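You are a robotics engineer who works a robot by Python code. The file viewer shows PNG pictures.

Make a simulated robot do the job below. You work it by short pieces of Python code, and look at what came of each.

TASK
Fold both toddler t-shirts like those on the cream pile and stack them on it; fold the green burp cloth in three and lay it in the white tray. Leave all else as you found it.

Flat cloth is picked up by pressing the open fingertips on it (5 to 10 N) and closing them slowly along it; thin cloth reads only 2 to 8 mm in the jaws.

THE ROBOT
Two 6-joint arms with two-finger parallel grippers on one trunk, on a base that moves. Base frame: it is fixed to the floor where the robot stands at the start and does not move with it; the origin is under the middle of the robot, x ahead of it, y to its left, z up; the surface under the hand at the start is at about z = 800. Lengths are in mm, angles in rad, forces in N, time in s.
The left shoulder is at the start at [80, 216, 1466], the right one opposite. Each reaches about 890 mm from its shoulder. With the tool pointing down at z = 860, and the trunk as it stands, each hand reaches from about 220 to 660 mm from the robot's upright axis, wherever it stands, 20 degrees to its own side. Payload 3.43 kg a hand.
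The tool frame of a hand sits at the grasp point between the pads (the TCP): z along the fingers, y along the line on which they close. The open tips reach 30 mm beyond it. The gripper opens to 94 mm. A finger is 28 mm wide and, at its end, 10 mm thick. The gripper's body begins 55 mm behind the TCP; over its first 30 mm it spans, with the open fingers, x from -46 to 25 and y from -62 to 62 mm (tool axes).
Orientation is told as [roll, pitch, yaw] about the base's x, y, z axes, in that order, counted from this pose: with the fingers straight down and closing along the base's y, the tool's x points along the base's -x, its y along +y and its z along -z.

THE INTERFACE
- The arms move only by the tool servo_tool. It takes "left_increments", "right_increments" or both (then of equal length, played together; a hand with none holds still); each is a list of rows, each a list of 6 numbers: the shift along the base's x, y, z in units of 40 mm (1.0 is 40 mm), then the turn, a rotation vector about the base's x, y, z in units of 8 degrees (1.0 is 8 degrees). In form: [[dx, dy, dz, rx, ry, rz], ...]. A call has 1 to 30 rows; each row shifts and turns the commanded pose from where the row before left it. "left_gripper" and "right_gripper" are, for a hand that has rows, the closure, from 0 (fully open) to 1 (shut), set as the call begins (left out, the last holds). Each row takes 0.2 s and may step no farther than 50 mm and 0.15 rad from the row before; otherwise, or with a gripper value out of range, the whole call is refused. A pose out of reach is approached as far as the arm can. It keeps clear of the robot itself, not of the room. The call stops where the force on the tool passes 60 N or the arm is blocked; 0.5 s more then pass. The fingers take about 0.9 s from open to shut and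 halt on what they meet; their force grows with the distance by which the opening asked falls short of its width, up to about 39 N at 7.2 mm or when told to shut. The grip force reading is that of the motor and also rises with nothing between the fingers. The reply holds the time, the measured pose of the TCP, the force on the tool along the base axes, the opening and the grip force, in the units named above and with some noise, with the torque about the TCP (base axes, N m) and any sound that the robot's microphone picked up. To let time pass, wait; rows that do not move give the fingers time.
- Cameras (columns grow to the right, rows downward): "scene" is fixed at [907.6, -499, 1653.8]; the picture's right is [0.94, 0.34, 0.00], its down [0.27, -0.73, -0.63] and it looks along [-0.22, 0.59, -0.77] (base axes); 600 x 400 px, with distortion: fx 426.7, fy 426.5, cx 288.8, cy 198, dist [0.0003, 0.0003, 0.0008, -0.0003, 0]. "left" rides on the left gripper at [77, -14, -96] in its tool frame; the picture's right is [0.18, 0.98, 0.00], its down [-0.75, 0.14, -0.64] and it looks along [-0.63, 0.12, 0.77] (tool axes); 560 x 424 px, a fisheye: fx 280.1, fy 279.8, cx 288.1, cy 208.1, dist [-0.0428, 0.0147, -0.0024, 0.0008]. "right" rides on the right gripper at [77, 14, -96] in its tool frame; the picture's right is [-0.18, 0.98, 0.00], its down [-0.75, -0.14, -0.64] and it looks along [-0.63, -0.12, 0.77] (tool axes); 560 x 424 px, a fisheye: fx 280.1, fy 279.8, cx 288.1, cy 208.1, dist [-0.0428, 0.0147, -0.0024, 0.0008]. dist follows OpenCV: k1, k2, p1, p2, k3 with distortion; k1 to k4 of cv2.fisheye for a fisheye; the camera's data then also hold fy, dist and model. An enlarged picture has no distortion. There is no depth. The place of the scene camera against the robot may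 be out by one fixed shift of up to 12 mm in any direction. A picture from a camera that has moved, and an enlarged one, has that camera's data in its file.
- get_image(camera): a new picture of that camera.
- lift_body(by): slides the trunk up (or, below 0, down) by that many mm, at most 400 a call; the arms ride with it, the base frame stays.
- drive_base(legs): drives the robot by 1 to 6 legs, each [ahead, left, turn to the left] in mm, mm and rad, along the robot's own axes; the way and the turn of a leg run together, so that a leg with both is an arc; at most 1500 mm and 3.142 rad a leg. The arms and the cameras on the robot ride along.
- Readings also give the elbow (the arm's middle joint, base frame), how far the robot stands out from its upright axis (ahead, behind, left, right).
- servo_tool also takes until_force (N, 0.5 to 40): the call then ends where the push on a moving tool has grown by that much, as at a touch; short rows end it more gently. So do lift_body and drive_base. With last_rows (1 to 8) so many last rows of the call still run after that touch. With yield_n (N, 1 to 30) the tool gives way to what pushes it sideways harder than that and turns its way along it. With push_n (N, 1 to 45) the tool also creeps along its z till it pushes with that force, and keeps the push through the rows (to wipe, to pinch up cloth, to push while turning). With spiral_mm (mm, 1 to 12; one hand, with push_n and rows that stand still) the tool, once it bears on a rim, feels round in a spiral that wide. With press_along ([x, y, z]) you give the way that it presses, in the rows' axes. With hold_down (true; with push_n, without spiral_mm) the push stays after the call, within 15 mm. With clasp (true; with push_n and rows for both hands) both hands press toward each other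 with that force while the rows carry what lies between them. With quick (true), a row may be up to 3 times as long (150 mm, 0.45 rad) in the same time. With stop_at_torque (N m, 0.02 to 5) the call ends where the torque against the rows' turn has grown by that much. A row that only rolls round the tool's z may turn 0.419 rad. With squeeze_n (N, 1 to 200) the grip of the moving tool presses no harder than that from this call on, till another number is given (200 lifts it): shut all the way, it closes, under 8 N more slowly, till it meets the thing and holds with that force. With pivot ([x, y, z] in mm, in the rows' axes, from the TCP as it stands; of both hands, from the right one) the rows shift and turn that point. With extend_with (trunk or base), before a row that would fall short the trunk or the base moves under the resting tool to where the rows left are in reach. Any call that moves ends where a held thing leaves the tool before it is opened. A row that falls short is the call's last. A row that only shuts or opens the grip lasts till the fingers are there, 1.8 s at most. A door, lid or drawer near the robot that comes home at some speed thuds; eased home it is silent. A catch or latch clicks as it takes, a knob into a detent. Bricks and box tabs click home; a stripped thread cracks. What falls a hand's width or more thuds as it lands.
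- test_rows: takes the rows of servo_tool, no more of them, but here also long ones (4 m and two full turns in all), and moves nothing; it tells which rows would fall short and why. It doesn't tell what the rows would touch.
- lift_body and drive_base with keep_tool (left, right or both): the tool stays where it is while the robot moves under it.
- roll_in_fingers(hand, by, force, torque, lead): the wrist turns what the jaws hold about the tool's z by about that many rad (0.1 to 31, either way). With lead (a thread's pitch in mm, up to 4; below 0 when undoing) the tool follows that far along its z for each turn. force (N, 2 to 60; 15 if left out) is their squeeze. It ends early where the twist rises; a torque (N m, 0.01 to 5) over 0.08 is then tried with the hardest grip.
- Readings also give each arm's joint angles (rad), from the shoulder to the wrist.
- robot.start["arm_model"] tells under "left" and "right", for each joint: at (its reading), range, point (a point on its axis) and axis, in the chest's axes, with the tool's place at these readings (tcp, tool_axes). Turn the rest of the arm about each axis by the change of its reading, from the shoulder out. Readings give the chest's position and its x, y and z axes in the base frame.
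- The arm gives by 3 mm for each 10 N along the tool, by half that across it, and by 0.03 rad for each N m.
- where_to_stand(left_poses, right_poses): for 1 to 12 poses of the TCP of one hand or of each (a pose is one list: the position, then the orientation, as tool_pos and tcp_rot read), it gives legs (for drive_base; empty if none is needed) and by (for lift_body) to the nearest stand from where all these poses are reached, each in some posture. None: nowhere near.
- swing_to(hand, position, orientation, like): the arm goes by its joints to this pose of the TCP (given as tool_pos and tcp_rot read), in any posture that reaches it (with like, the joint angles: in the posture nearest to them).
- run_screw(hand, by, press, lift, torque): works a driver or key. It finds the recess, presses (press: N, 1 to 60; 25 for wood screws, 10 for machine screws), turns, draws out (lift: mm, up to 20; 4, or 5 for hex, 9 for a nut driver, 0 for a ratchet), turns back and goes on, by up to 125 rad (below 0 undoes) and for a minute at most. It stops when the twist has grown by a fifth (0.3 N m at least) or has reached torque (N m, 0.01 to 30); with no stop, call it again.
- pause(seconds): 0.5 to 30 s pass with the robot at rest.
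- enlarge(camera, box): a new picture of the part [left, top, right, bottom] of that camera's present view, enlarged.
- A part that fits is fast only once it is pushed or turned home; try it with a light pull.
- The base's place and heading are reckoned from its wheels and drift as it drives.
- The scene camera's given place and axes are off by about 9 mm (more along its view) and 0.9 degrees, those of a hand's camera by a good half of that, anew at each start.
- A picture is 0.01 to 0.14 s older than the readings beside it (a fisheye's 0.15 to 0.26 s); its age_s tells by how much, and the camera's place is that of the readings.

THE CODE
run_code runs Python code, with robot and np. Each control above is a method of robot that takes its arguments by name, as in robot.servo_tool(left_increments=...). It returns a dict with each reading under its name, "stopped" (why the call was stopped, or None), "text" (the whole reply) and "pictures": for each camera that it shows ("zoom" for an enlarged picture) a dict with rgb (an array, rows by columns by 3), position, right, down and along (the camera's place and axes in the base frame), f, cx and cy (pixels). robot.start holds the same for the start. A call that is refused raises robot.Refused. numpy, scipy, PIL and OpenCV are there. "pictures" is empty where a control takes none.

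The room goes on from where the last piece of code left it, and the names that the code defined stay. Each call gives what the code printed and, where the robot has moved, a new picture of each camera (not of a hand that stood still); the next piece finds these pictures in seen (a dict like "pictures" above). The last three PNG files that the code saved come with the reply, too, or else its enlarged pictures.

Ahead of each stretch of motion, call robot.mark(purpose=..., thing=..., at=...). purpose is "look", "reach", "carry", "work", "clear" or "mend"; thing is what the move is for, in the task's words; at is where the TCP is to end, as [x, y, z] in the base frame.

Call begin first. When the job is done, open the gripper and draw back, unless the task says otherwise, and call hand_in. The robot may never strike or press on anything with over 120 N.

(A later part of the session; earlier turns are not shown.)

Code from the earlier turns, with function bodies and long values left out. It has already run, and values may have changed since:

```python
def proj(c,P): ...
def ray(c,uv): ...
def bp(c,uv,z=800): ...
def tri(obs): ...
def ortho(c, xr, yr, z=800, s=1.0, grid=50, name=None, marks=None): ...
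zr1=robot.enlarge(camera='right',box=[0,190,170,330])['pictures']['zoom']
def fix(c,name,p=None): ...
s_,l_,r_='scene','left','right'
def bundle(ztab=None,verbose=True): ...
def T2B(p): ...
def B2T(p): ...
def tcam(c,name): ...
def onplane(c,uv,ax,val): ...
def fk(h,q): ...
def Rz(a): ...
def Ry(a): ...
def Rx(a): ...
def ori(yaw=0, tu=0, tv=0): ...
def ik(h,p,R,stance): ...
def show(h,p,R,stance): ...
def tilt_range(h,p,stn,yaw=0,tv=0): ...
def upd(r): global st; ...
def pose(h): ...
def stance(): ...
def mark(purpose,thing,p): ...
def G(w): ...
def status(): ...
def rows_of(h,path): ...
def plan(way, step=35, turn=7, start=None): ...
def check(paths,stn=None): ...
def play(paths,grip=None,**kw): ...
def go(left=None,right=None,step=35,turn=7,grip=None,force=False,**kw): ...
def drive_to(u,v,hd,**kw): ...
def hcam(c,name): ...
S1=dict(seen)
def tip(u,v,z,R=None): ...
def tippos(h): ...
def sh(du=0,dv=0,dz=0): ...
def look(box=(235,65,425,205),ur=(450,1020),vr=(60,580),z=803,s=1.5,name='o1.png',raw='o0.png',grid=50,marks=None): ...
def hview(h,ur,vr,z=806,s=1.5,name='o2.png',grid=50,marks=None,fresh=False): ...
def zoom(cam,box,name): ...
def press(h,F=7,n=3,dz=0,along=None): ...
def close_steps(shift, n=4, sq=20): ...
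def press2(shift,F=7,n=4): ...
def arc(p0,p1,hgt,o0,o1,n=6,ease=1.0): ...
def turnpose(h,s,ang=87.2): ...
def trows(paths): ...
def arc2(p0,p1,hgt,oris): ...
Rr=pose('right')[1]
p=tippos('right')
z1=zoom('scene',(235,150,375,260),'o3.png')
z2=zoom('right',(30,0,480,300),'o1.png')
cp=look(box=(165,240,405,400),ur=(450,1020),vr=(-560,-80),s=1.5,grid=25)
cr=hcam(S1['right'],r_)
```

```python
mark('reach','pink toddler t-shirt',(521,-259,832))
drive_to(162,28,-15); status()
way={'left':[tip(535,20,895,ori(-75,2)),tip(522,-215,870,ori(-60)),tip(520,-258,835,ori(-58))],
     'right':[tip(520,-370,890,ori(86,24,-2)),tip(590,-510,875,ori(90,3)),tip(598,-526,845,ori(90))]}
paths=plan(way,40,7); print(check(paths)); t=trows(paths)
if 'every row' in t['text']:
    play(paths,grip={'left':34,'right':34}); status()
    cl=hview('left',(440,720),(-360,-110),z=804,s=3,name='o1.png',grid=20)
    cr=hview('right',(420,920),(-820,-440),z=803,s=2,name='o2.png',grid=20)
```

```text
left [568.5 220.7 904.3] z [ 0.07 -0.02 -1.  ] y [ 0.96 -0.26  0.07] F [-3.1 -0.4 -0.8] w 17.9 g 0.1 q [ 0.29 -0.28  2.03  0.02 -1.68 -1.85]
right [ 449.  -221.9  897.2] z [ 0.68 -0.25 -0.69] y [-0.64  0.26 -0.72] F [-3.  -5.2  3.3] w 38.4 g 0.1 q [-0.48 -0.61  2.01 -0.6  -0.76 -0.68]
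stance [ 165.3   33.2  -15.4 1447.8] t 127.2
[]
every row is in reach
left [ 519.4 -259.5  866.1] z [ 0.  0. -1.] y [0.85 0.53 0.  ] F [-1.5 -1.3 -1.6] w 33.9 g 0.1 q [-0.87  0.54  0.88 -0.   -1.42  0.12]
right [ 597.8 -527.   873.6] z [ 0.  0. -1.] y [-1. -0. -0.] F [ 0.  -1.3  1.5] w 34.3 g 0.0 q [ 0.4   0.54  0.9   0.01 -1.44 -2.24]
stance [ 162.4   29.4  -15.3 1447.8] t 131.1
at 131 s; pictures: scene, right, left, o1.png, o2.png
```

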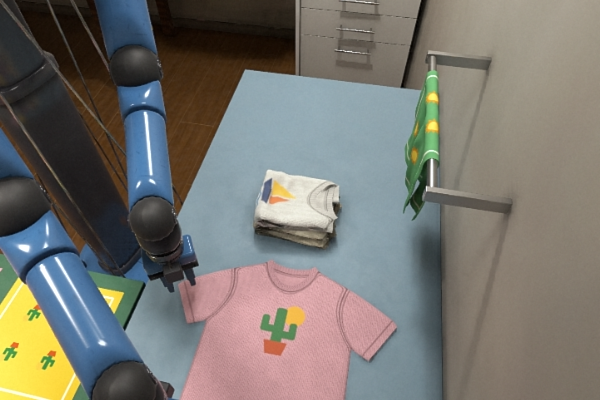

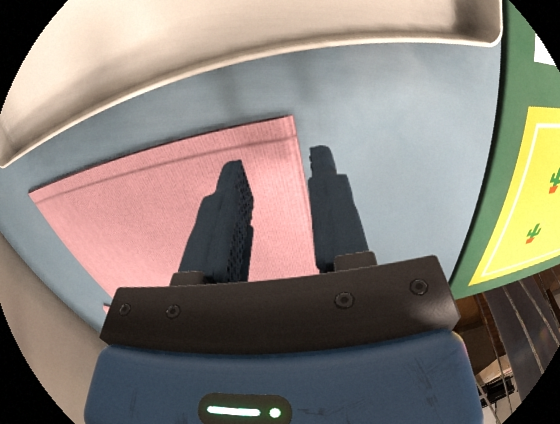

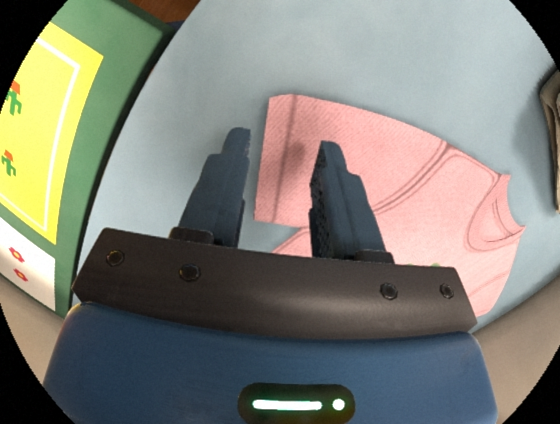

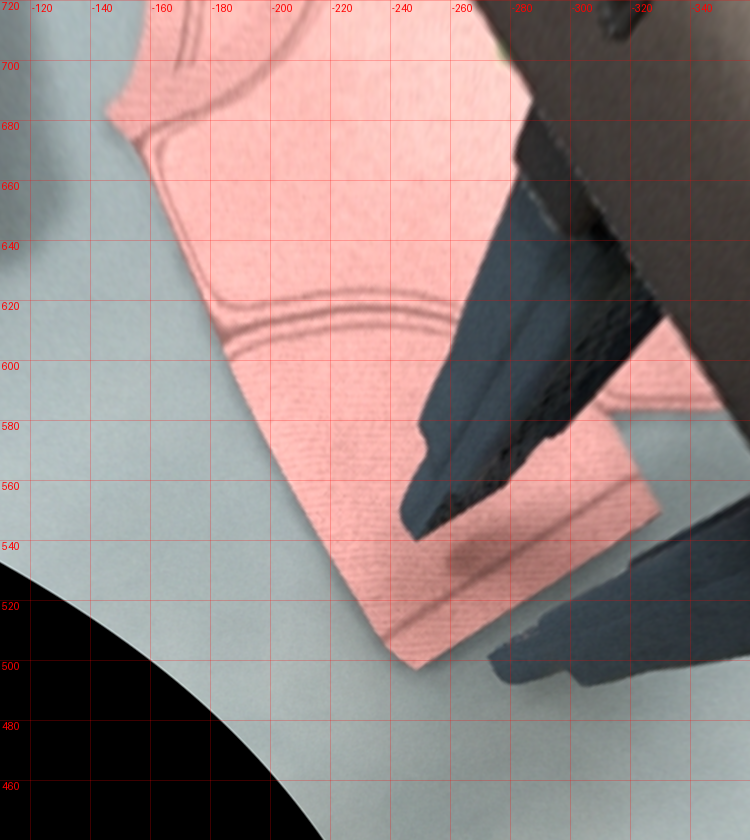

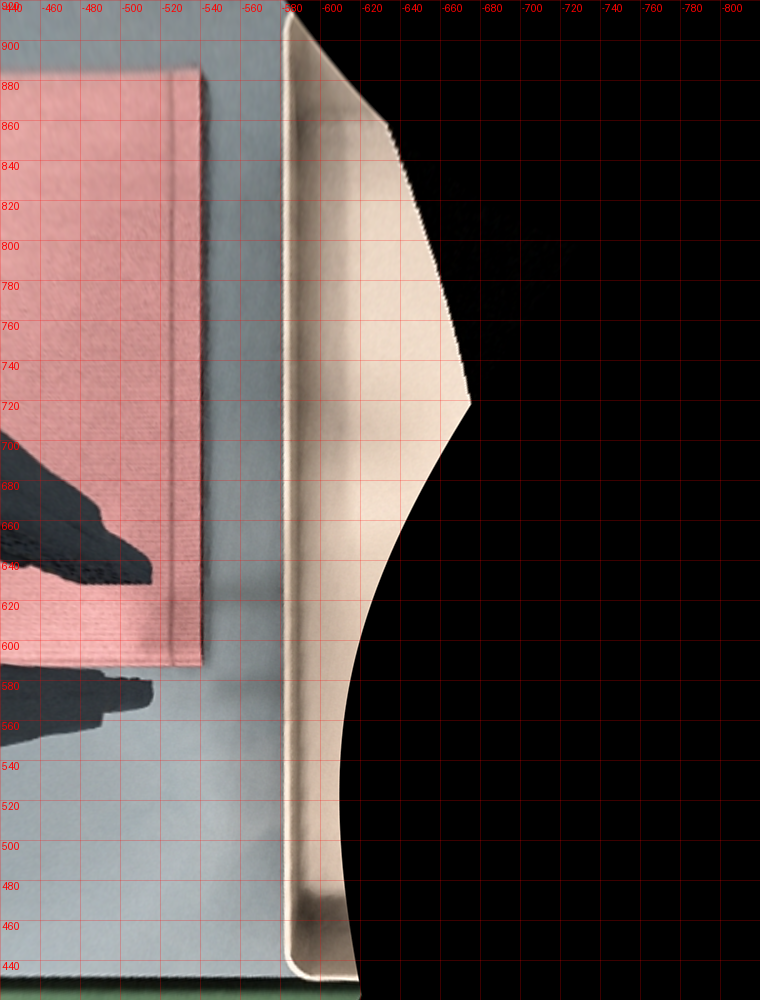

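```python
TRAY1=cr
go(left=[tip(515,-258.5,808,ori(-57.5))],right=[tip(596.5,-524,807,ori(90))],step=16)
press2({'left':(0,0,-6),'right':(0,0,-5)})
close_steps({'left':(11,7,0),'right':(13,0,0)},sq=25)
status()
z=zoom('left',(210,80,350,220),'o3.png')
z=zoom('right',(210,100,350,220),'o2.png')
```

```text
press [('left', 6.3, 801.3), ('right', 7.2, 801.6)]
[('left', 27.9, 2.6, np.float64(801.4)), ('right', 25.1, 6.5, np.float64(801.7))] 134.6
[('left', 18.1, 3.6, np.float64(801.5)), ('right', 18.9, 8.0, np.float64(801.7))] 135.2
[('left', 10.9, 5.8, np.float64(801.4)), ('right', 9.9, 6.4, np.float64(801.7))] 135.9
[('left', 4.2, 4.8, np.float64(801.4)), ('right', 3.8, 7.6, np.float64(801.6))] 136.9
left [ 525.7 -251.3  831.4] z [-0. -0. -1.] y [ 0.84  0.54 -0.  ] F [-2.6 -1.7  4.8] w 4.2 g 29.5 q [-0.84  0.58  0.7   0.   -1.27  0.12]
right [ 608.6 -524.9  831.6] z [ 0. -0. -1.] y [-1.    0.01 -0.  ] F [-2.2 -0.3  7.6] w 3.8 g 36.8 q [ 0.39  0.68  0.5   0.   -1.18 -2.22]
stance [ 160.7   30.7  -15.3 1447.9] t 136.9
at 137 s; pictures: scene, right, left, o3.png, o2.png
```

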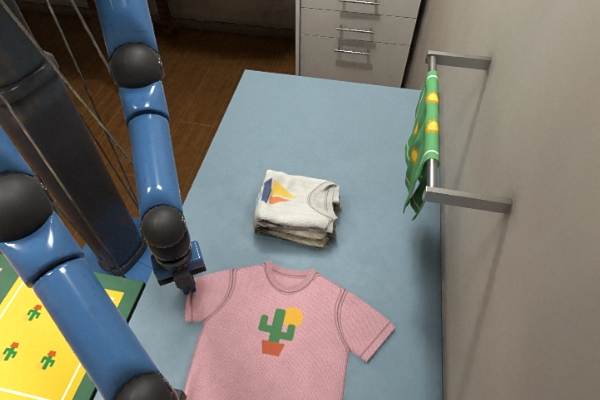

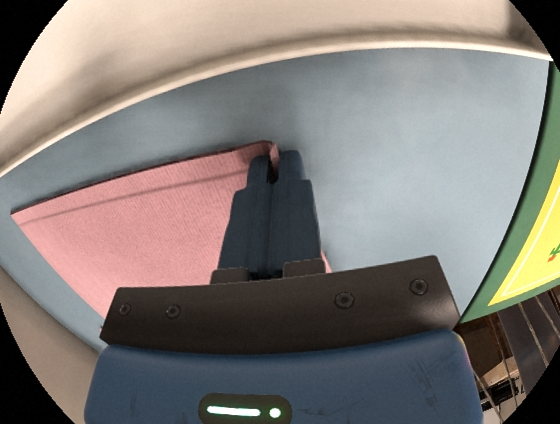

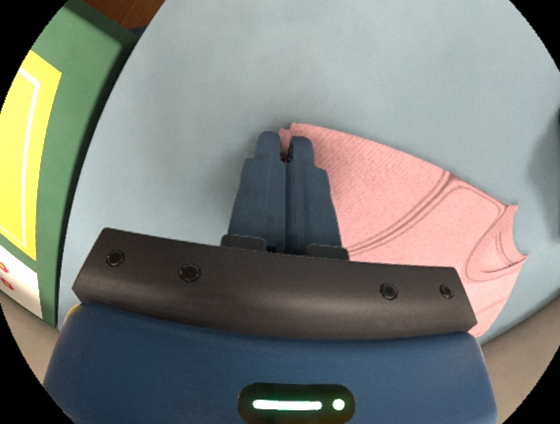

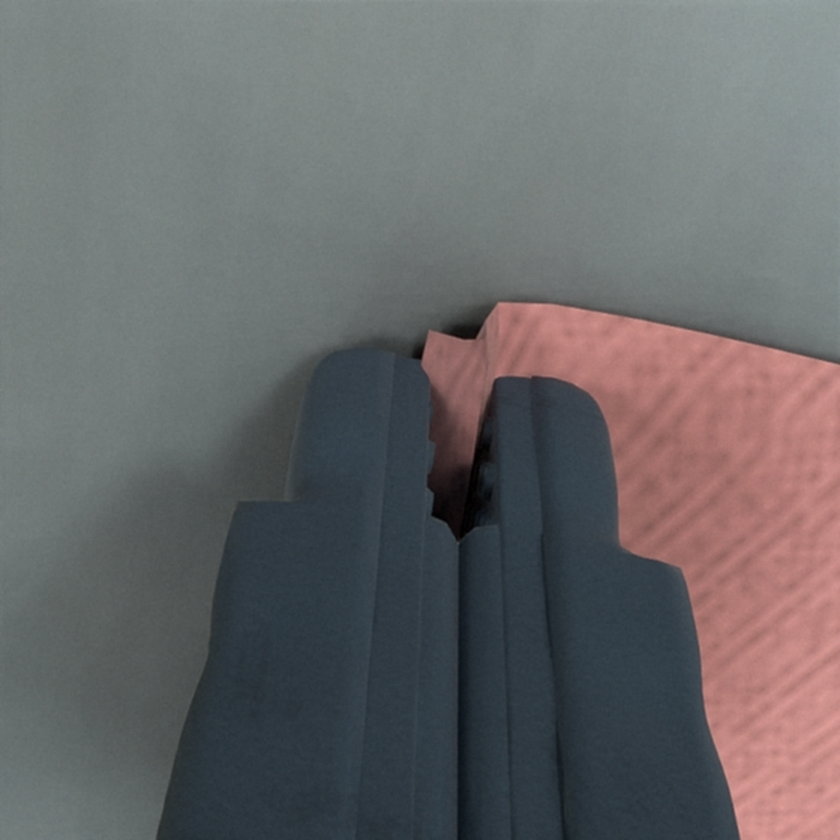

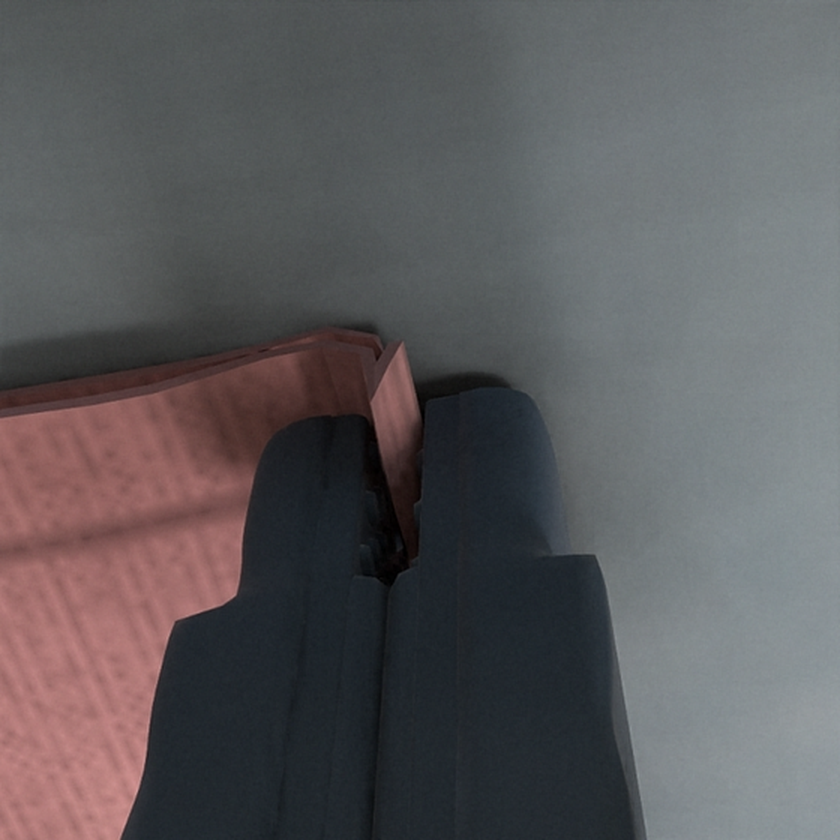

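```python
def Rhinge(th,ph,psi):
    # th: flap angle (0 lying to +u, 90 hanging), ph: hinge (-90 at the pick), psi: edge slant
    return Ry(th)@Rz(psi)@Ry(-(ph+90))@Rz(-psi)
def pair(pb,th,phl,phr,gam=0,du=83,dv=273):
    Q=Rz(gam); pb=np.array(pb,float)
    pa=pb+Q@np.array([-du*np.cos(np.radians(th)),dv,du*np.sin(np.radians(th))])
    return tip(*pa,Q@Rhinge(th,phl,32.5)@ori(-57.5)),tip(*pb,Q@Rhinge(th,phr,0)@ori(90))
def pway(L): 
    P=[pair(*a) for a in L]; return {'left':[a for a,b in P],'right':[b for a,b in P]}
stA=(162,29.5,-15.3,1506)
LIFT=[((625,-522,875),40,-45,-45,0),((645,-518,960),70,5,-5,0),((660,-512,1080),85,40,25,0),((670,-505,1200),90,58,42,0),((660,-480,1275),90,66,52,-3),((640,-330,1278),90,66,54,-12)]
for a in LIFT:
    l,r_p=pair(*a); show('left',*l,stA); show('right',*r_p,stA)
stB=(20,160,0,1506)
LAY=[((570,0,1278),90,66,54,0),((540,140,1250),90,66,54,0),((525,150,1175),90,60,46,0),((600,150,1090),92,42,30,0),((690,150,1010),95,30,20,0)]
for a in LAY:
    l,r_p=pair(*a); show('left',*l,stB); show('right',*r_p,stB)
stC=(250,160,0,1506)
for a in [((690,150,1010),95,30,20,0),((800,150,920),98,25,15,0),((900,150,840),110,35,35,0)]:
    l,r_p=pair(*a); show('left',*l,stC); show('right',*r_p,stC)
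```

```text
l [ 561. -260.  956.] d=713 [-0.86  0.94  0.22 -0.17 -1.51  0.02] el [ 431.  -67. 1322.] ['far']
r [ 622. -522.  905.] d=663 [ 0.38  0.6   0.71 -0.06 -1.24  2.24] el [ 368. -342. 1227.] []
l [ 606. -261. 1061.] d=695 [-0.92  1.04  0.22 -0.58 -1.68 -0.24] el [ 418.  -91. 1354.] ['far']
r [ 637. -518.  989.] d=604 [ 0.4   0.46  1.2  -0.16 -1.45  2.24] el [ 334. -320. 1197.] []
l [ 632. -251. 1180.] d=620 [-0.97  0.73  1.09 -0.98 -1.87 -0.81] el [ 384.  -36. 1259.] []
r [ 645. -512. 1106.] d=526 [ 0.45  0.39  1.61 -0.33 -1.59  2.21] el [ 313. -313. 1185.] []
l [ 645. -241. 1296.] d=557 [-0.98  0.68  1.46 -1.17 -1.81 -1.17] el [ 378.  -27. 1248.] []
r [ 650. -505. 1222.] d=469 [ 0.48  0.44  1.85 -0.47 -1.69  2.11] el [ 319. -326. 1193.] []
l [ 647. -212. 1368.] d=496 [-0.97  0.63  1.74 -1.22 -1.72 -1.41] el [ 376.  -14. 1236.] []
r [ 636. -479. 1293.] d=408 [ 0.48  0.41  2.09 -0.53 -1.7   1.97] el [ 313. -320. 1188.] []
l [ 669.  -64. 1371.] d=343 [-0.74  0.34  2.31 -0.94 -1.65 -1.77] el [ 380.   84. 1177.] []
r [ 616. -325. 1296.] d=301 [ 0.06  0.18  2.46 -0.09 -1.7   1.63] el [ 278. -231. 1156.] []
l [ 543.  266. 1371.] d=305 [-0.54  0.28  2.44 -0.72 -1.61 -1.89] el [ 214.  306. 1167.] []
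r [ 546.    0. 1296.] d=299 [-0.2   0.18  2.46  0.16 -1.7   1.48] el [ 198.  -36. 1156.] []
l [ 513.  406. 1343.] d=244 [-0.06  0.04  2.64 -0.28 -1.48 -2.05] el [ 151.  372. 1146.] ['near']
r [ 516.  140. 1268.] d=339 [-0.66  0.17  2.33  0.52 -1.66  1.19] el [ 177.    5. 1155.] []
l [ 499.  415. 1271.] d=268 [-0.07 -0.14  2.57 -0.35 -1.33 -1.96] el [  85.  377. 1142.] ['near']
r [ 503.  150. 1196.] d=369 [-0.68  0.09  2.23  0.47 -1.63  1.09] el [ 155.  -11. 1149.] []
l [ 583.  411. 1192.] d=398 [-0.13  0.14  2.12 -0.5  -1.53 -1.85] el [ 185.  364. 1152.] []
r [ 586.  150. 1116.] d=488 [-0.49  0.31  1.78  0.22 -1.65  1.15] el [ 229.   13. 1173.] []
l [ 684.  409. 1116.] d=551 [-0.12  0.45  1.49 -0.54 -1.5  -1.71] el [ 288.  352. 1195.] []
r [ 682.  150. 1039.] d=628 [-0.37  0.65  1.03  0.09 -1.43  1.2 ] el [ 331.   34. 1240.] []
l [ 684.  409. 1116.] d=358 [-0.23 -0.15  2.26 -0.59 -1.7  -1.72] el [ 311.  380. 1142.] []
r [ 682.  150. 1039.] d=452 [-0.6   0.05  1.92  0.15 -1.76  1.01] el [ 376.  -24. 1146.] []
l [ 802.  408. 1027.] d=518 [-0.16  0.17  1.64 -0.56 -1.54 -1.64] el [ 425.  360. 1155.] []
r [796. 150. 950.] d=601 [-0.44  0.38  1.21  0.05 -1.48  1.13] el [ 483.   16. 1183.] []
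l [919. 410. 943.] d=658 [-0.11  0.58  0.77 -0.55 -1.12 -1.55] el [ 557.  351. 1223.] []
r [892. 150. 869.] d=703 [-0.38  0.79  0.22  0.14 -0.77  1.1 ] el [ 594.   51. 1279.] ['far']
at 137 s; pictures: none, as the robot has not moved
```

```python
ortho(tcam(seen['scene'],s_),(-1000,300),(-200,1200),z=0,s=0.6,grid=100,name='o1.png')
def lpair(pb,th,ol,phr,gam=0):
    l,r_p=pair(pb,th,0,phr,gam); pa=l[0]+30*l[1][:,2]
    return tip(*pa,ori(*ol)),r_p
stA=(162,29.5,-15.3,1448)
LL=[lpair((615,-522,850),25,(-57.5,6,-5),-58),lpair((625,-512,930),55,(-60,16,-6),-15),lpair((645,-500,1040),80,(-66,36,-2),25),
    lpair((660,-490,1150),90,(-68,56,6),46),lpair((650,-470,1215),90,(-69,66,10),56,-4),lpair((585,-440,1220),90,(-80,66,0),56,-15)]
way={'left':[a for a,b in LL],'right':[b for a,b in LL]}
for a,b in LL: show('left',*a,stA); show('right',*b,stA)
print(pair((0,0,0),90,66,54,-15)[0][1],LL[-1][0][1])
paths=plan(way,32,6); print(check(paths),len(paths['left'])); t=trows(paths)
```

```text
l [ 537. -246.  915.] d=596 [-0.85  0.4   1.25 -0.06 -1.53  0.11] el [ 374.   58. 1130.] []
r [ 611. -522.  880.] d=633 [ 0.41  0.49  1.   -0.08 -1.39  2.25] el [ 341. -327. 1146.] []
l [ 569. -236. 1027.] d=533 [-0.84  0.41  1.58 -0.2  -1.76 -0.  ] el [ 375.   59. 1130.] []
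r [ 615. -512.  958.] d=563 [ 0.44  0.35  1.43 -0.23 -1.51  2.26] el [ 303. -304. 1121.] []
l [ 613. -226. 1146.] d=497 [-0.88  0.49  1.74 -0.58 -1.85 -0.28] el [ 380.   30. 1147.] []
r [ 628. -500. 1065.] d=494 [ 0.47  0.32  1.75 -0.4  -1.58  2.21] el [ 291. -299. 1115.] []
l [ 635. -220. 1250.] d=492 [-0.95  0.59  1.76 -0.98 -1.81 -0.5 ] el [ 377.   -1. 1167.] []
r [ 638. -490. 1171.] d=445 [ 0.49  0.37  1.95 -0.52 -1.66  2.1 ] el [ 303. -313. 1124.] []
l [ 642. -202. 1310.] d=478 [-0.96  0.62  1.82 -1.16 -1.76 -0.65] el [ 376.   -9. 1174.] []
r [ 625. -468. 1232.] d=389 [ 0.49  0.33  2.16 -0.55 -1.62  1.97] el [ 293. -304. 1117.] []
l [ 628. -176. 1315.] d=422 [-0.95  0.53  2.04 -1.05 -1.74 -0.85] el [ 370.   16. 1153.] []
r [ 561. -434. 1237.] d=303 [ 0.46  0.16  2.45 -0.38 -1.68  1.8 ] el [ 253. -262. 1096.] []
[[ 0.22  0.27  0.94]
 [ 0.81 -0.58 -0.03]
 [ 0.54  0.77 -0.34]] [[-0.07  0.4   0.91]
 [ 0.98  0.17  0.  ]
 [-0.16  0.9  -0.41]]
[] 19
every row is in reach
at 137 s; pictures: scene, o1.png
```

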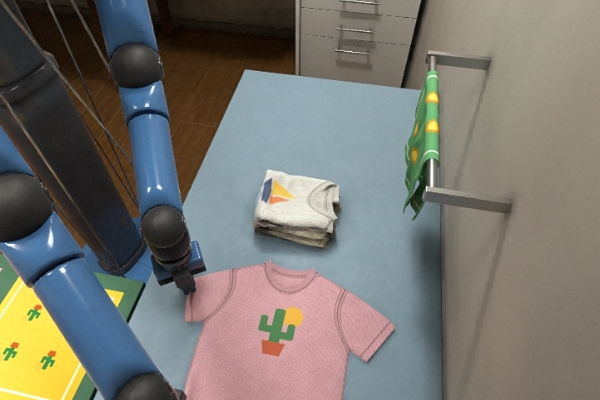

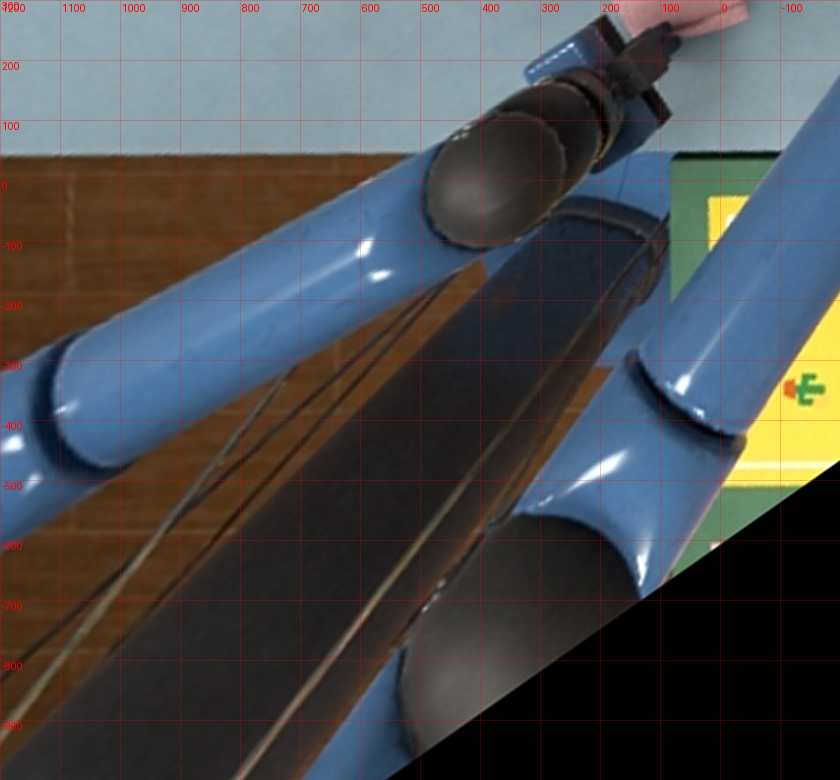

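```python
ortho(tcam(S1['scene'],s_),(-1000,300),(-200,1200),z=0,s=0.6,grid=100,name='o1.png')
LL[-1]=lpair((590,-440,1220),90,(-86,64,8),56,-15)
way={'left':[a for a,b in LL],'right':[b for a,b in LL]}
mark('carry','pink toddler t-shirt',(850,420,950))
go(**way,step=30,turn=6); status()
```

```text
left [ 632.9 -178.2 1313.7] z [ 0.9   0.12 -0.43] y [ 0.43 -0.    0.9 ] F [ 1.9  0.1 -3.2] w 4.2 g 23.1 q [-0.95  0.58  1.93 -1.13 -1.8  -1.  ]
right [ 564.3 -432.4 1235.1] z [ 0.8  -0.21 -0.56] y [-0.55  0.14 -0.83] F [ 0.3 -4.3  3.6] w 3.9 g 24.1 q [ 0.45  0.16  2.44  0.38 -1.68 -1.8 ]
stance [ 161.    30.2  -15.3 1447.9] t 141.5
at 142 s; pictures: scene, right, left, o1.png
```

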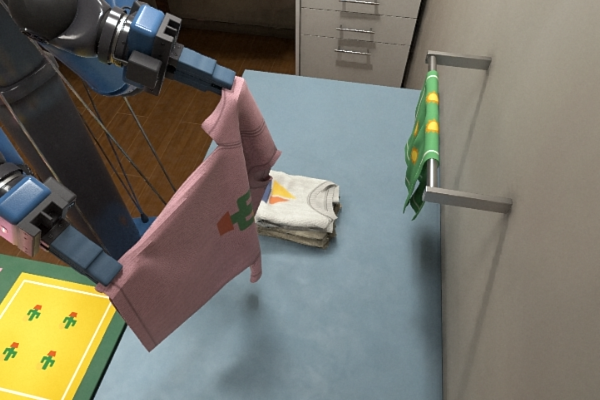

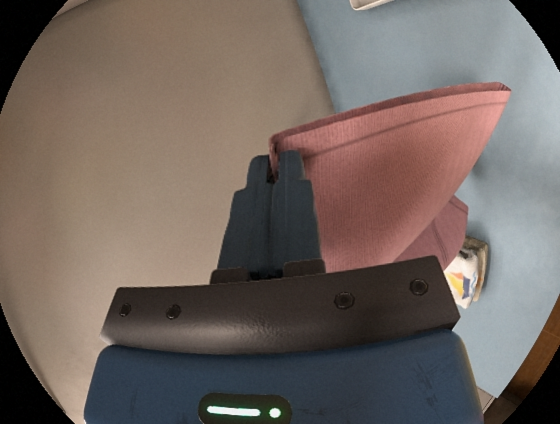

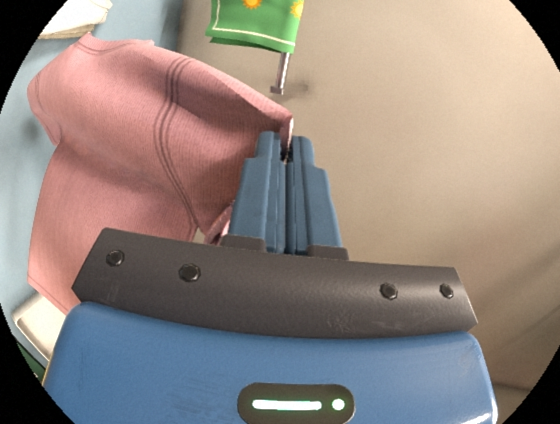

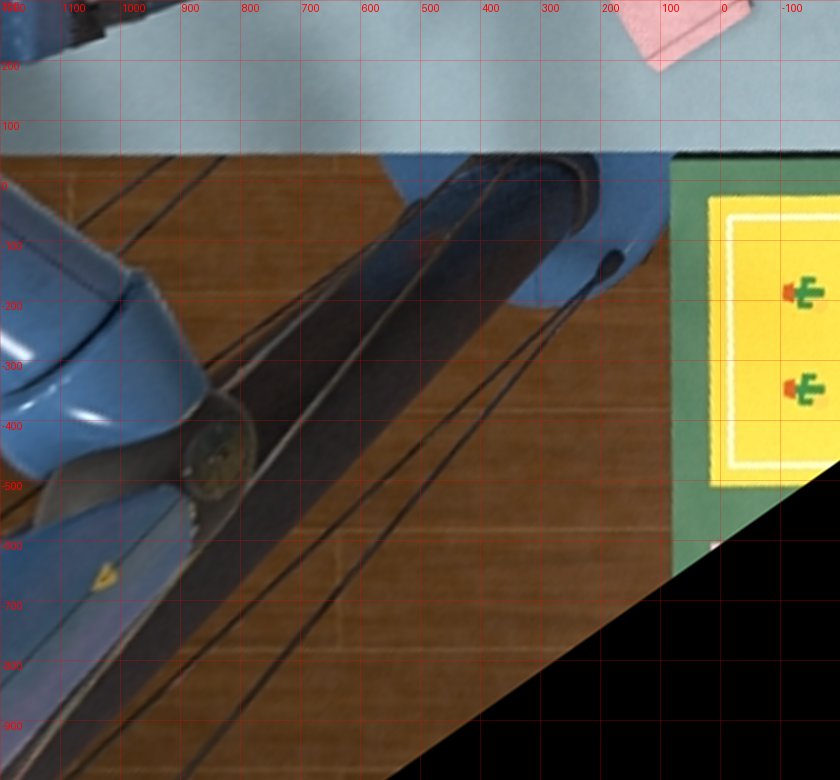

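```python
drive_to(-145,160,0); status()
L=[((405,-20,1205),90,62,52,0),((400,120,1140),90,55,44,0),((392,150,1060),90,44,34,0),((392,150,990),90,34,24,0)]
paths=plan(pway(L),35,6); print(check(paths)); t=trows(paths)
if 'every row' in t['text']:
    play(paths); status()
    z=zoom('scene',(100,0,340,230),'o1.png')
```

```text
left [ 365.1   86.2 1314.8] z [ 0.83  0.35 -0.43] y [0.42 0.11 0.9 ] F [ 1.6  1.5 -1.4] w 4.2 g 23.5 q [-0.95  0.58  1.93 -1.13 -1.8  -1.  ]
right [ 366.7 -176.7 1236.1] z [ 0.83  0.01 -0.56] y [-0.56 -0.01 -0.83] F [-1.5 -4.2  4. ] w 3.9 g 24.2 q [ 0.45  0.16  2.44  0.37 -1.67 -1.8 ]
stance [-146.   161.4    0.1 1447.8] t 146.0
[]
every row is in reach
left [ 379.5  407.9 1092. ] z [ 0.55  0.45 -0.7 ] y [ 0.83 -0.3   0.46] F [ 0.9  1.8 -1.1] w 4.1 g 23.1 q [-0.18  0.04  2.14 -0.57 -1.58 -1.76]
right [ 384.3  147.4 1014.6] z [ 0.41  0.   -0.91] y [-0.91  0.   -0.41] F [ 1.2 -1.9  0.8] w 3.8 g 23.7 q [-0.51  0.21  1.8  -0.2  -1.64 -1.11]
stance [-140.8  159.8    0.1 1447.8] t 150.2
at 150 s; pictures: scene, right, left, o1.png
```

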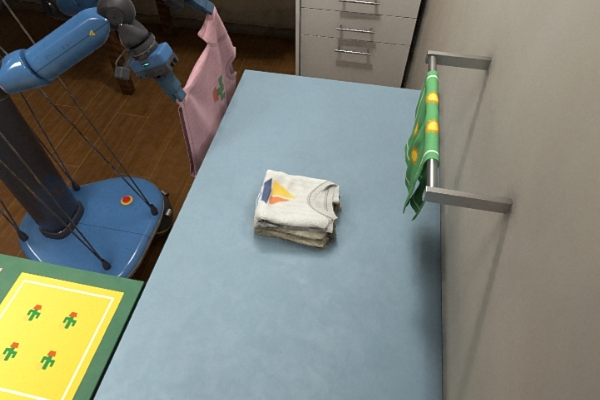

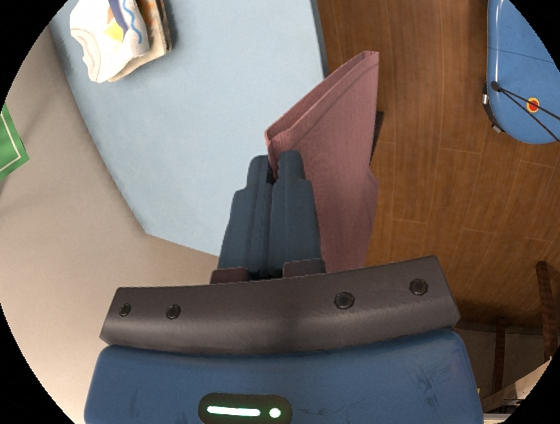

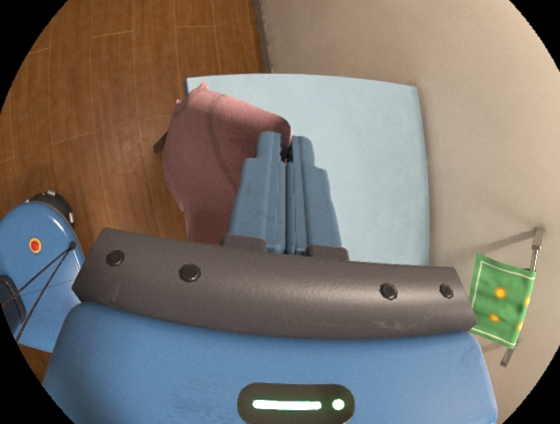

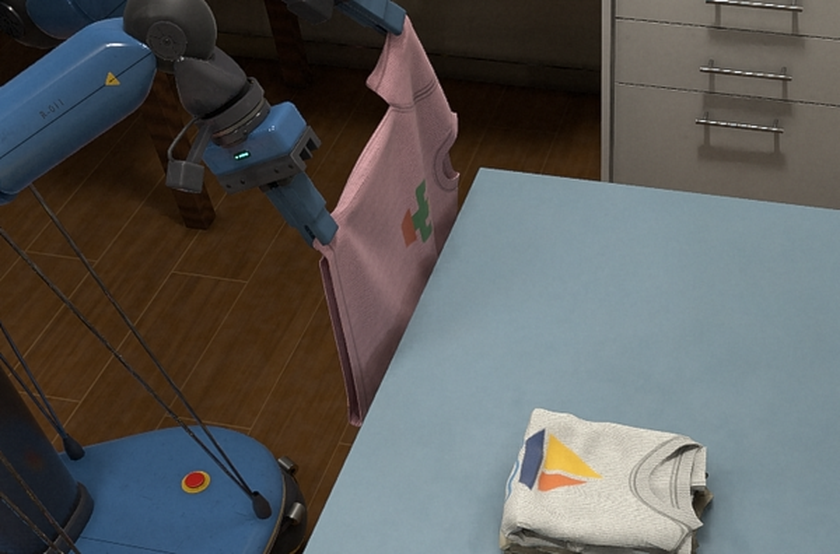

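```python
cl=hcam(seen['left'],l_); print('table corner',bp(cl,(187,78),800))
print('scene check of right tip',proj(z,tippos('right'))*1.4,proj(z,tippos('left'))*1.4)
upd(robot.lift_body(by=-42))
drive_to(246,158,0); status()
c=look(box=(215,30,425,205))
```

```text
table corner [426.89 552.75 800.  ]
scene check of right tip [327.42 238.53] [401.03  24.37]
left [ 768.3  405.1 1049.5] z [ 0.55  0.45 -0.7 ] y [ 0.83 -0.3   0.46] F [ 2.2 -0.2 -2.3] w 4.1 g 23.2 q [-0.18  0.04  2.13 -0.57 -1.58 -1.76]
right [771.7 145.1 972.7] z [ 0.4   0.   -0.92] y [-0.92  0.   -0.4 ] F [ 1.7 -1.9  2. ] w 3.8 g 23.6 q [-0.51  0.21  1.8  -0.2  -1.64 -1.11]
stance [ 247.   158.8   -0.  1405.9] t 155.6
at 156 s; pictures: scene, right, left, o0.png, o1.png
```

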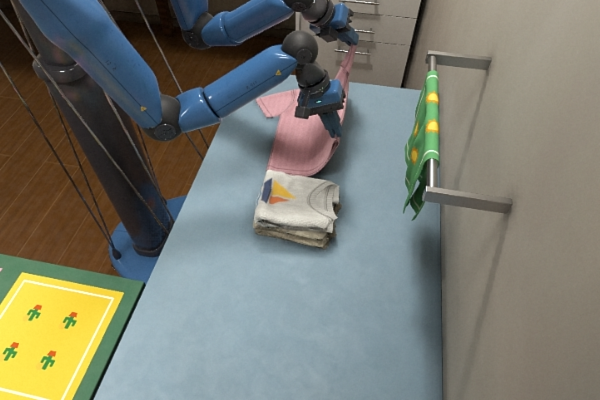

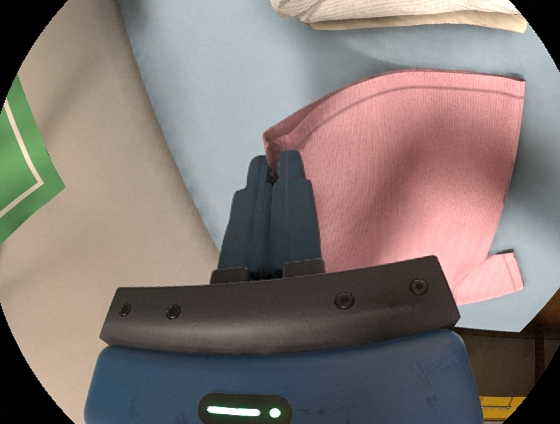

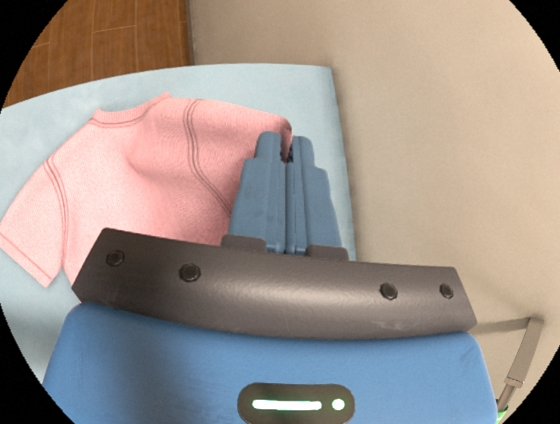

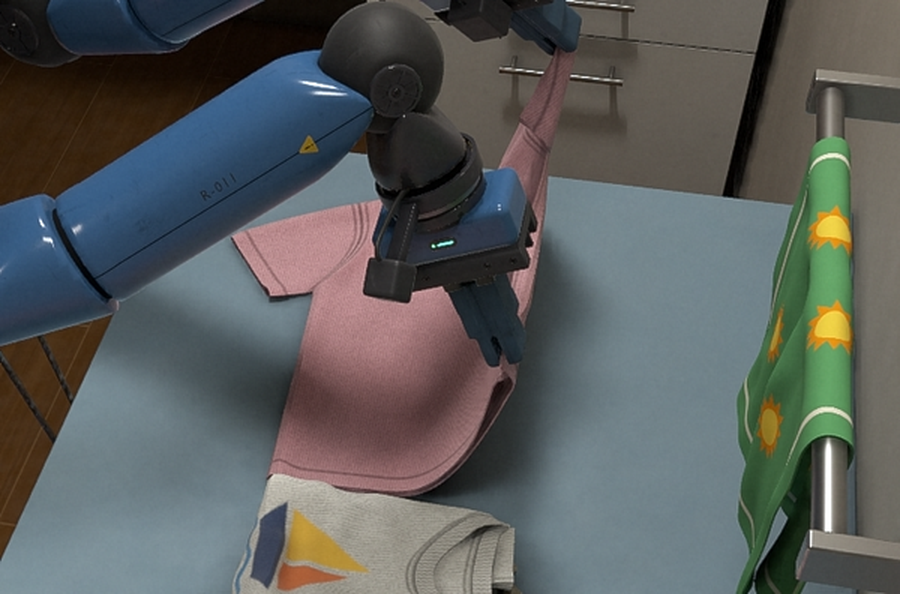

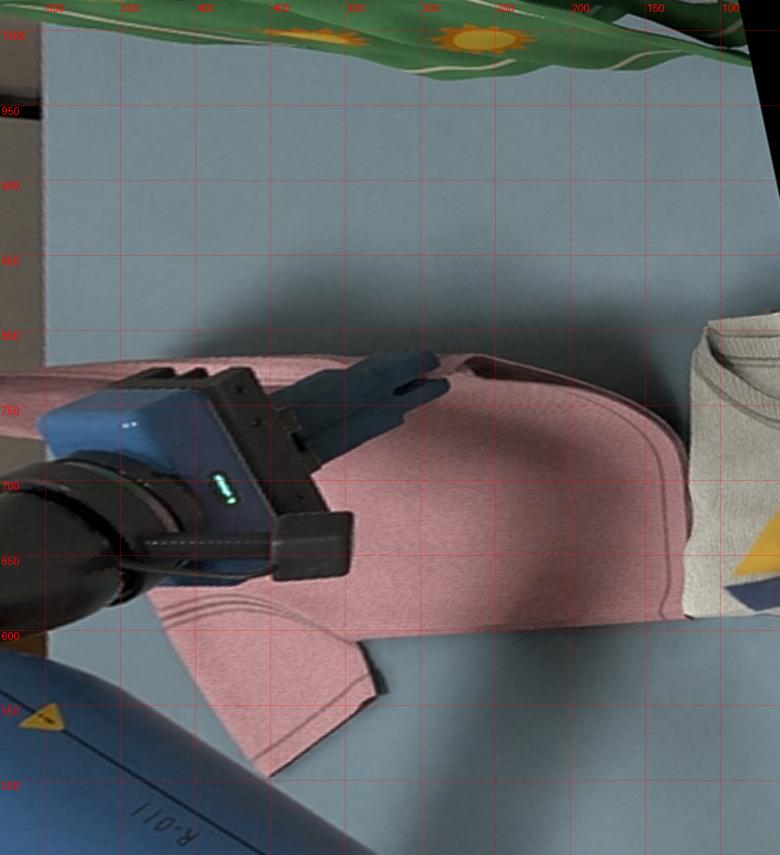

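```python
cl=hcam(seen['left'],l_); cr=hcam(seen['right'],r_)
print('R: hem',bp(cr,(526,81),803),'pit',bp(cr,(489,256),803),'slv lo',bp(cr,(513,253),804),'slv hi',bp(cr,(523,288),804))
print('L: slv lo',bp(cl,(49,287),804),'pit',bp(cl,(63,263),804),'col',bp(cl,(96,109),803))
print('S: slv lo',bp(c,(269/1.5,298/1.5),804),'hi',bp(c,(231/1.5,237/1.5),804),'pit',bp(c,(312/1.5,293/1.5),804))
zt=zoom('scene',(300,105,360,145),'o1.png')
p,R=pose('right'); print([ (proj(zt,p+R@np.array([14,y,30]))*1.4).round() for y in (-10,0,10)])
ortho(cl,(450,850),(250,560),z=803,s=2,grid=25,name='o2.png')
```

```text
R: hem [605.27 119.23 803.  ] pit [590.03 343.94 803.  ] slv lo [556.63 331.64 804.  ] slv hi [502.96 404.28 804.  ]
L: slv lo [561.45 323.28 804.  ] pit [594.77 346.97 804.  ] col [680.65 514.82 803.  ]
S: slv lo [557.85 324.7  804.  ] hi [503.22 398.93 804.  ] pit [593.53 338.88 804.  ]
[array([555., 455.]), array([500., 464.]), array([446., 473.])]
at 156 s; pictures: o1.png, o2.png
```

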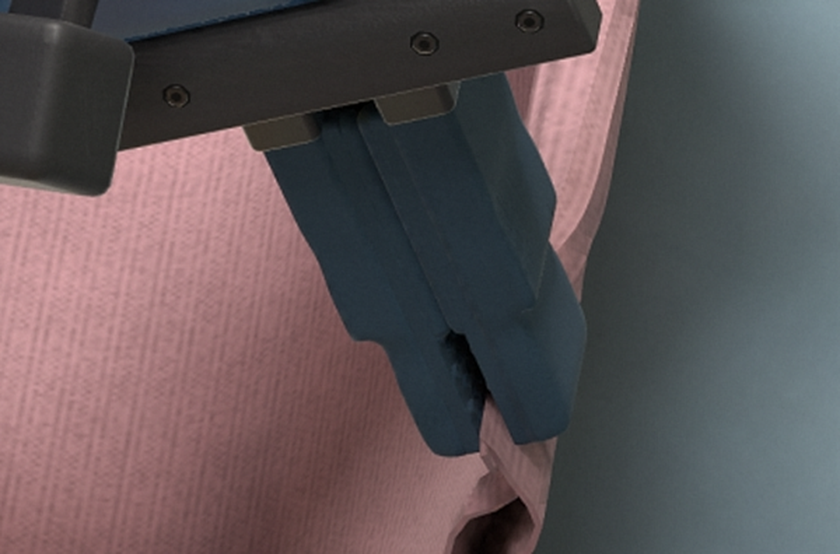

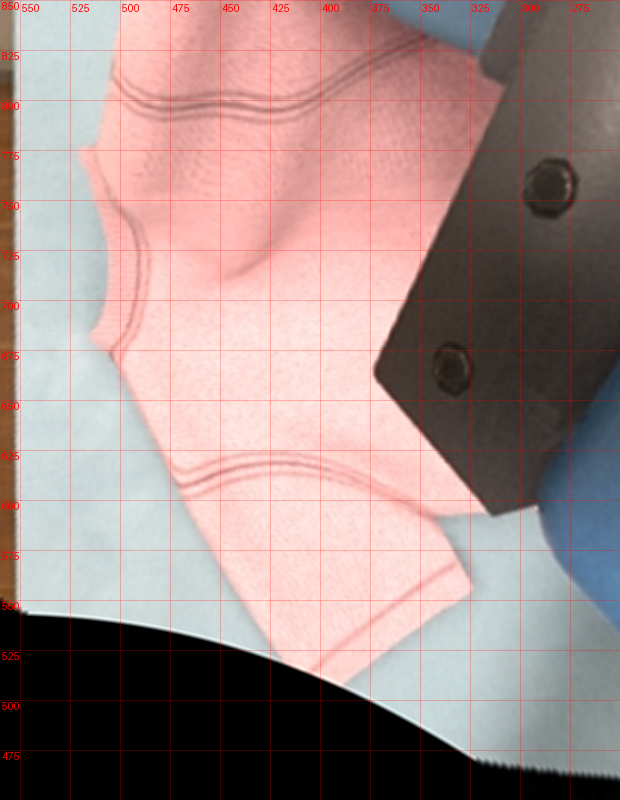

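```python
def pair2(pa,pb,th,phl,phr,gam=3.6):
    l,r_p=pair(pb,th,phl,phr,gam); return tip(*pa,l[1]),r_p
LL=[pair2((820,424,975),(818,149,893),100,32,28,2),pair2((870,428,918),(850,151,845),115,42,40),pair2((912,430,866),(870,152,820),130,52,52)]
way={'left':[a for a,b in LL],'right':[b for a,b in LL]}
for a,b in LL: show('left',*a,stance()); print(a[1][:,2],a[1][:,0]); show('right',*b,stance())
go(**way,step=24,turn=6); status()
c=look()
cl=hview('left',(600,1000),(250,560),z=803,s=2,name='o2.png',grid=25)
```

```text
l [809. 410. 999.] d=475 [-0.15  0.19  1.83 -0.55 -1.64 -1.75] el [ 432.  359. 1058.] []
[ 0.38  0.47 -0.8 ] [0.06 0.85 0.53]
r [809. 149. 922.] d=548 [-0.45  0.32  1.5   0.13 -1.53  1.17] el [ 460.    8. 1073.] []
l [861. 415. 944.] d=552 [-0.1   0.34  1.48 -0.47 -1.51 -1.78] el [ 480.  360. 1076.] []
[ 0.32  0.42 -0.85] [0.17 0.86 0.49]
r [842. 151. 874.] d=606 [-0.42  0.44  1.18  0.09 -1.38  1.21] el [ 497.   18. 1093.] []
l [905. 420. 893.] d=621 [-0.05  0.51  1.09 -0.38 -1.36 -1.84] el [ 536.  364. 1108.] []
[ 0.25  0.35 -0.9 ] [0.29 0.86 0.41]
r [864. 152. 849.] d=643 [-0.39  0.56  0.91  0.07 -1.27  1.23] el [ 533.   29. 1118.] []
left [903.3 418.7 893.2] z [ 0.25  0.35 -0.9 ] y [ 0.92 -0.36  0.11] F [ 0.2  0.5 -2.1] w 3.9 g 22.7 q [-0.05  0.51  1.09 -0.38 -1.36 -1.84]
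right [862.5 152.1 850. ] z [ 0.21  0.01 -0.98] y [-0.98 -0.06 -0.21] F [-0.3 -1.8  0. ] w 3.8 g 23.3 q [-0.4   0.56  0.91 -0.07 -1.28 -1.22]
stance [ 245.4  158.9   -0.  1405.9] t 159.0
at 159 s; pictures: scene, right, left, o0.png, o1.png, o2.png
```

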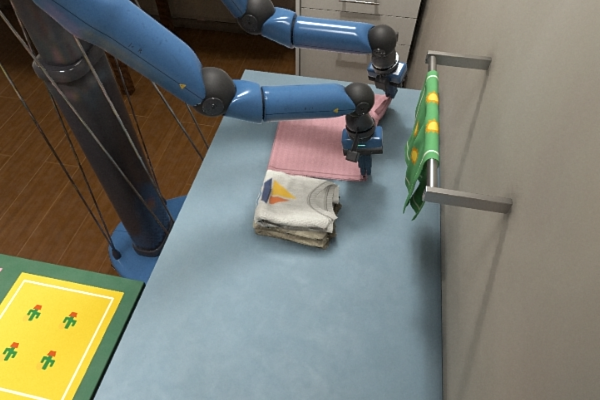

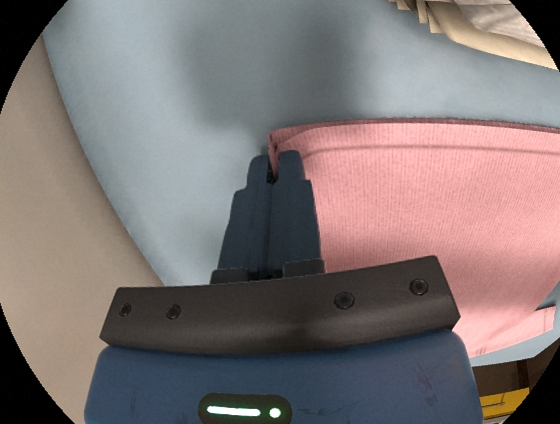

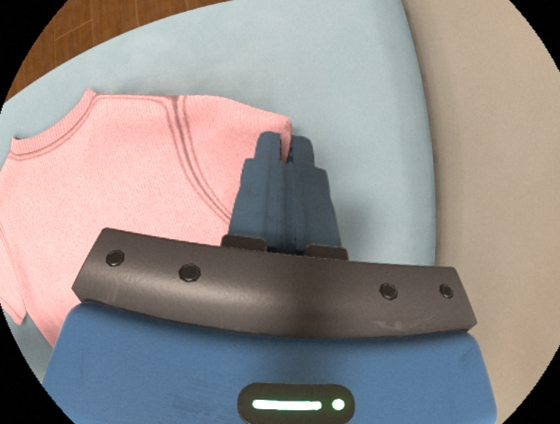

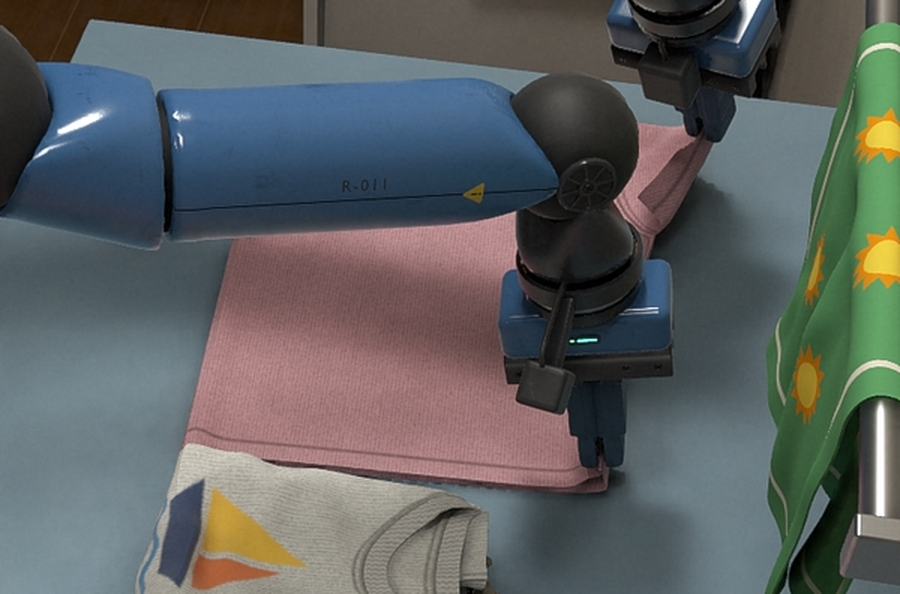

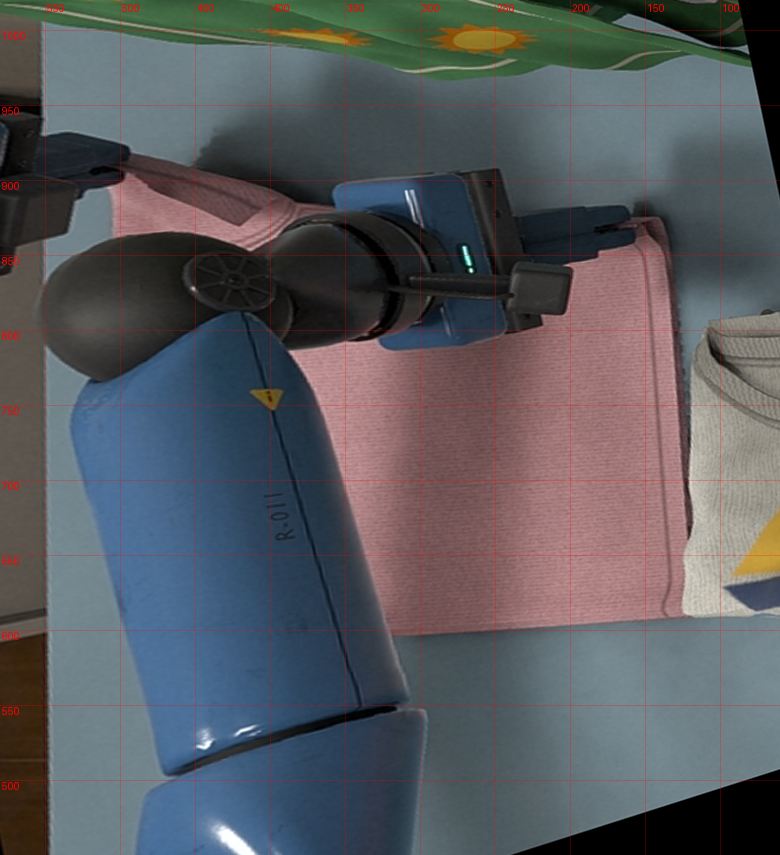

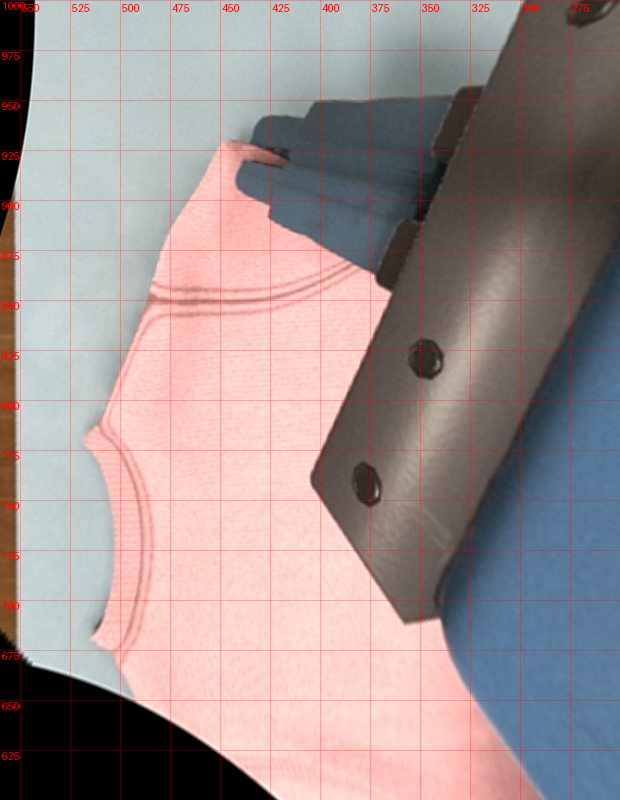

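```python
mark('work','pink toddler t-shirt',(680,404,839))
go(left=[tip(868,427,892,ori(-96,16,16)),tip(812,423,900,ori(-80,22,20)),tip(755,420,885,ori(-66,28,22)),tip(713,417,850,ori(-57,34,24)),tip(699,416,818,ori(-54,38,25))],
   right=[tip(858,151,833,ori(93.6,16,-1)),tip(840,150,838,ori(93.6,22,-2)),tip(820,148,836,ori(93.6,28,-3)),tip(805,147,827,ori(93.6,33,-4)),tip(800,147,816,ori(93.6,36,-4))],step=24,turn=6)
status(); c=look()
```

```text
left [679.6 403.1 839.6] z [ 0.6   0.39 -0.69] y [0.56 0.42 0.72] F [ 1.3  0.  -0.7] w 3.8 g 21.4 q [-0.22 -0.31  1.78 -0.67 -0.97 -0.48]
right [781.7 148.7 840.5] z [ 0.59 -0.06 -0.81] y [-0.81 -0.09 -0.58] F [ 2.2 -4.7  3.1] w 3.8 g 23.6 q [-0.58  0.13  1.41 -0.44 -1.07 -0.94]
stance [ 244.4  158.9   -0.  1405.9] t 162.1
at 162 s; pictures: scene, right, left, o0.png, o1.png
```

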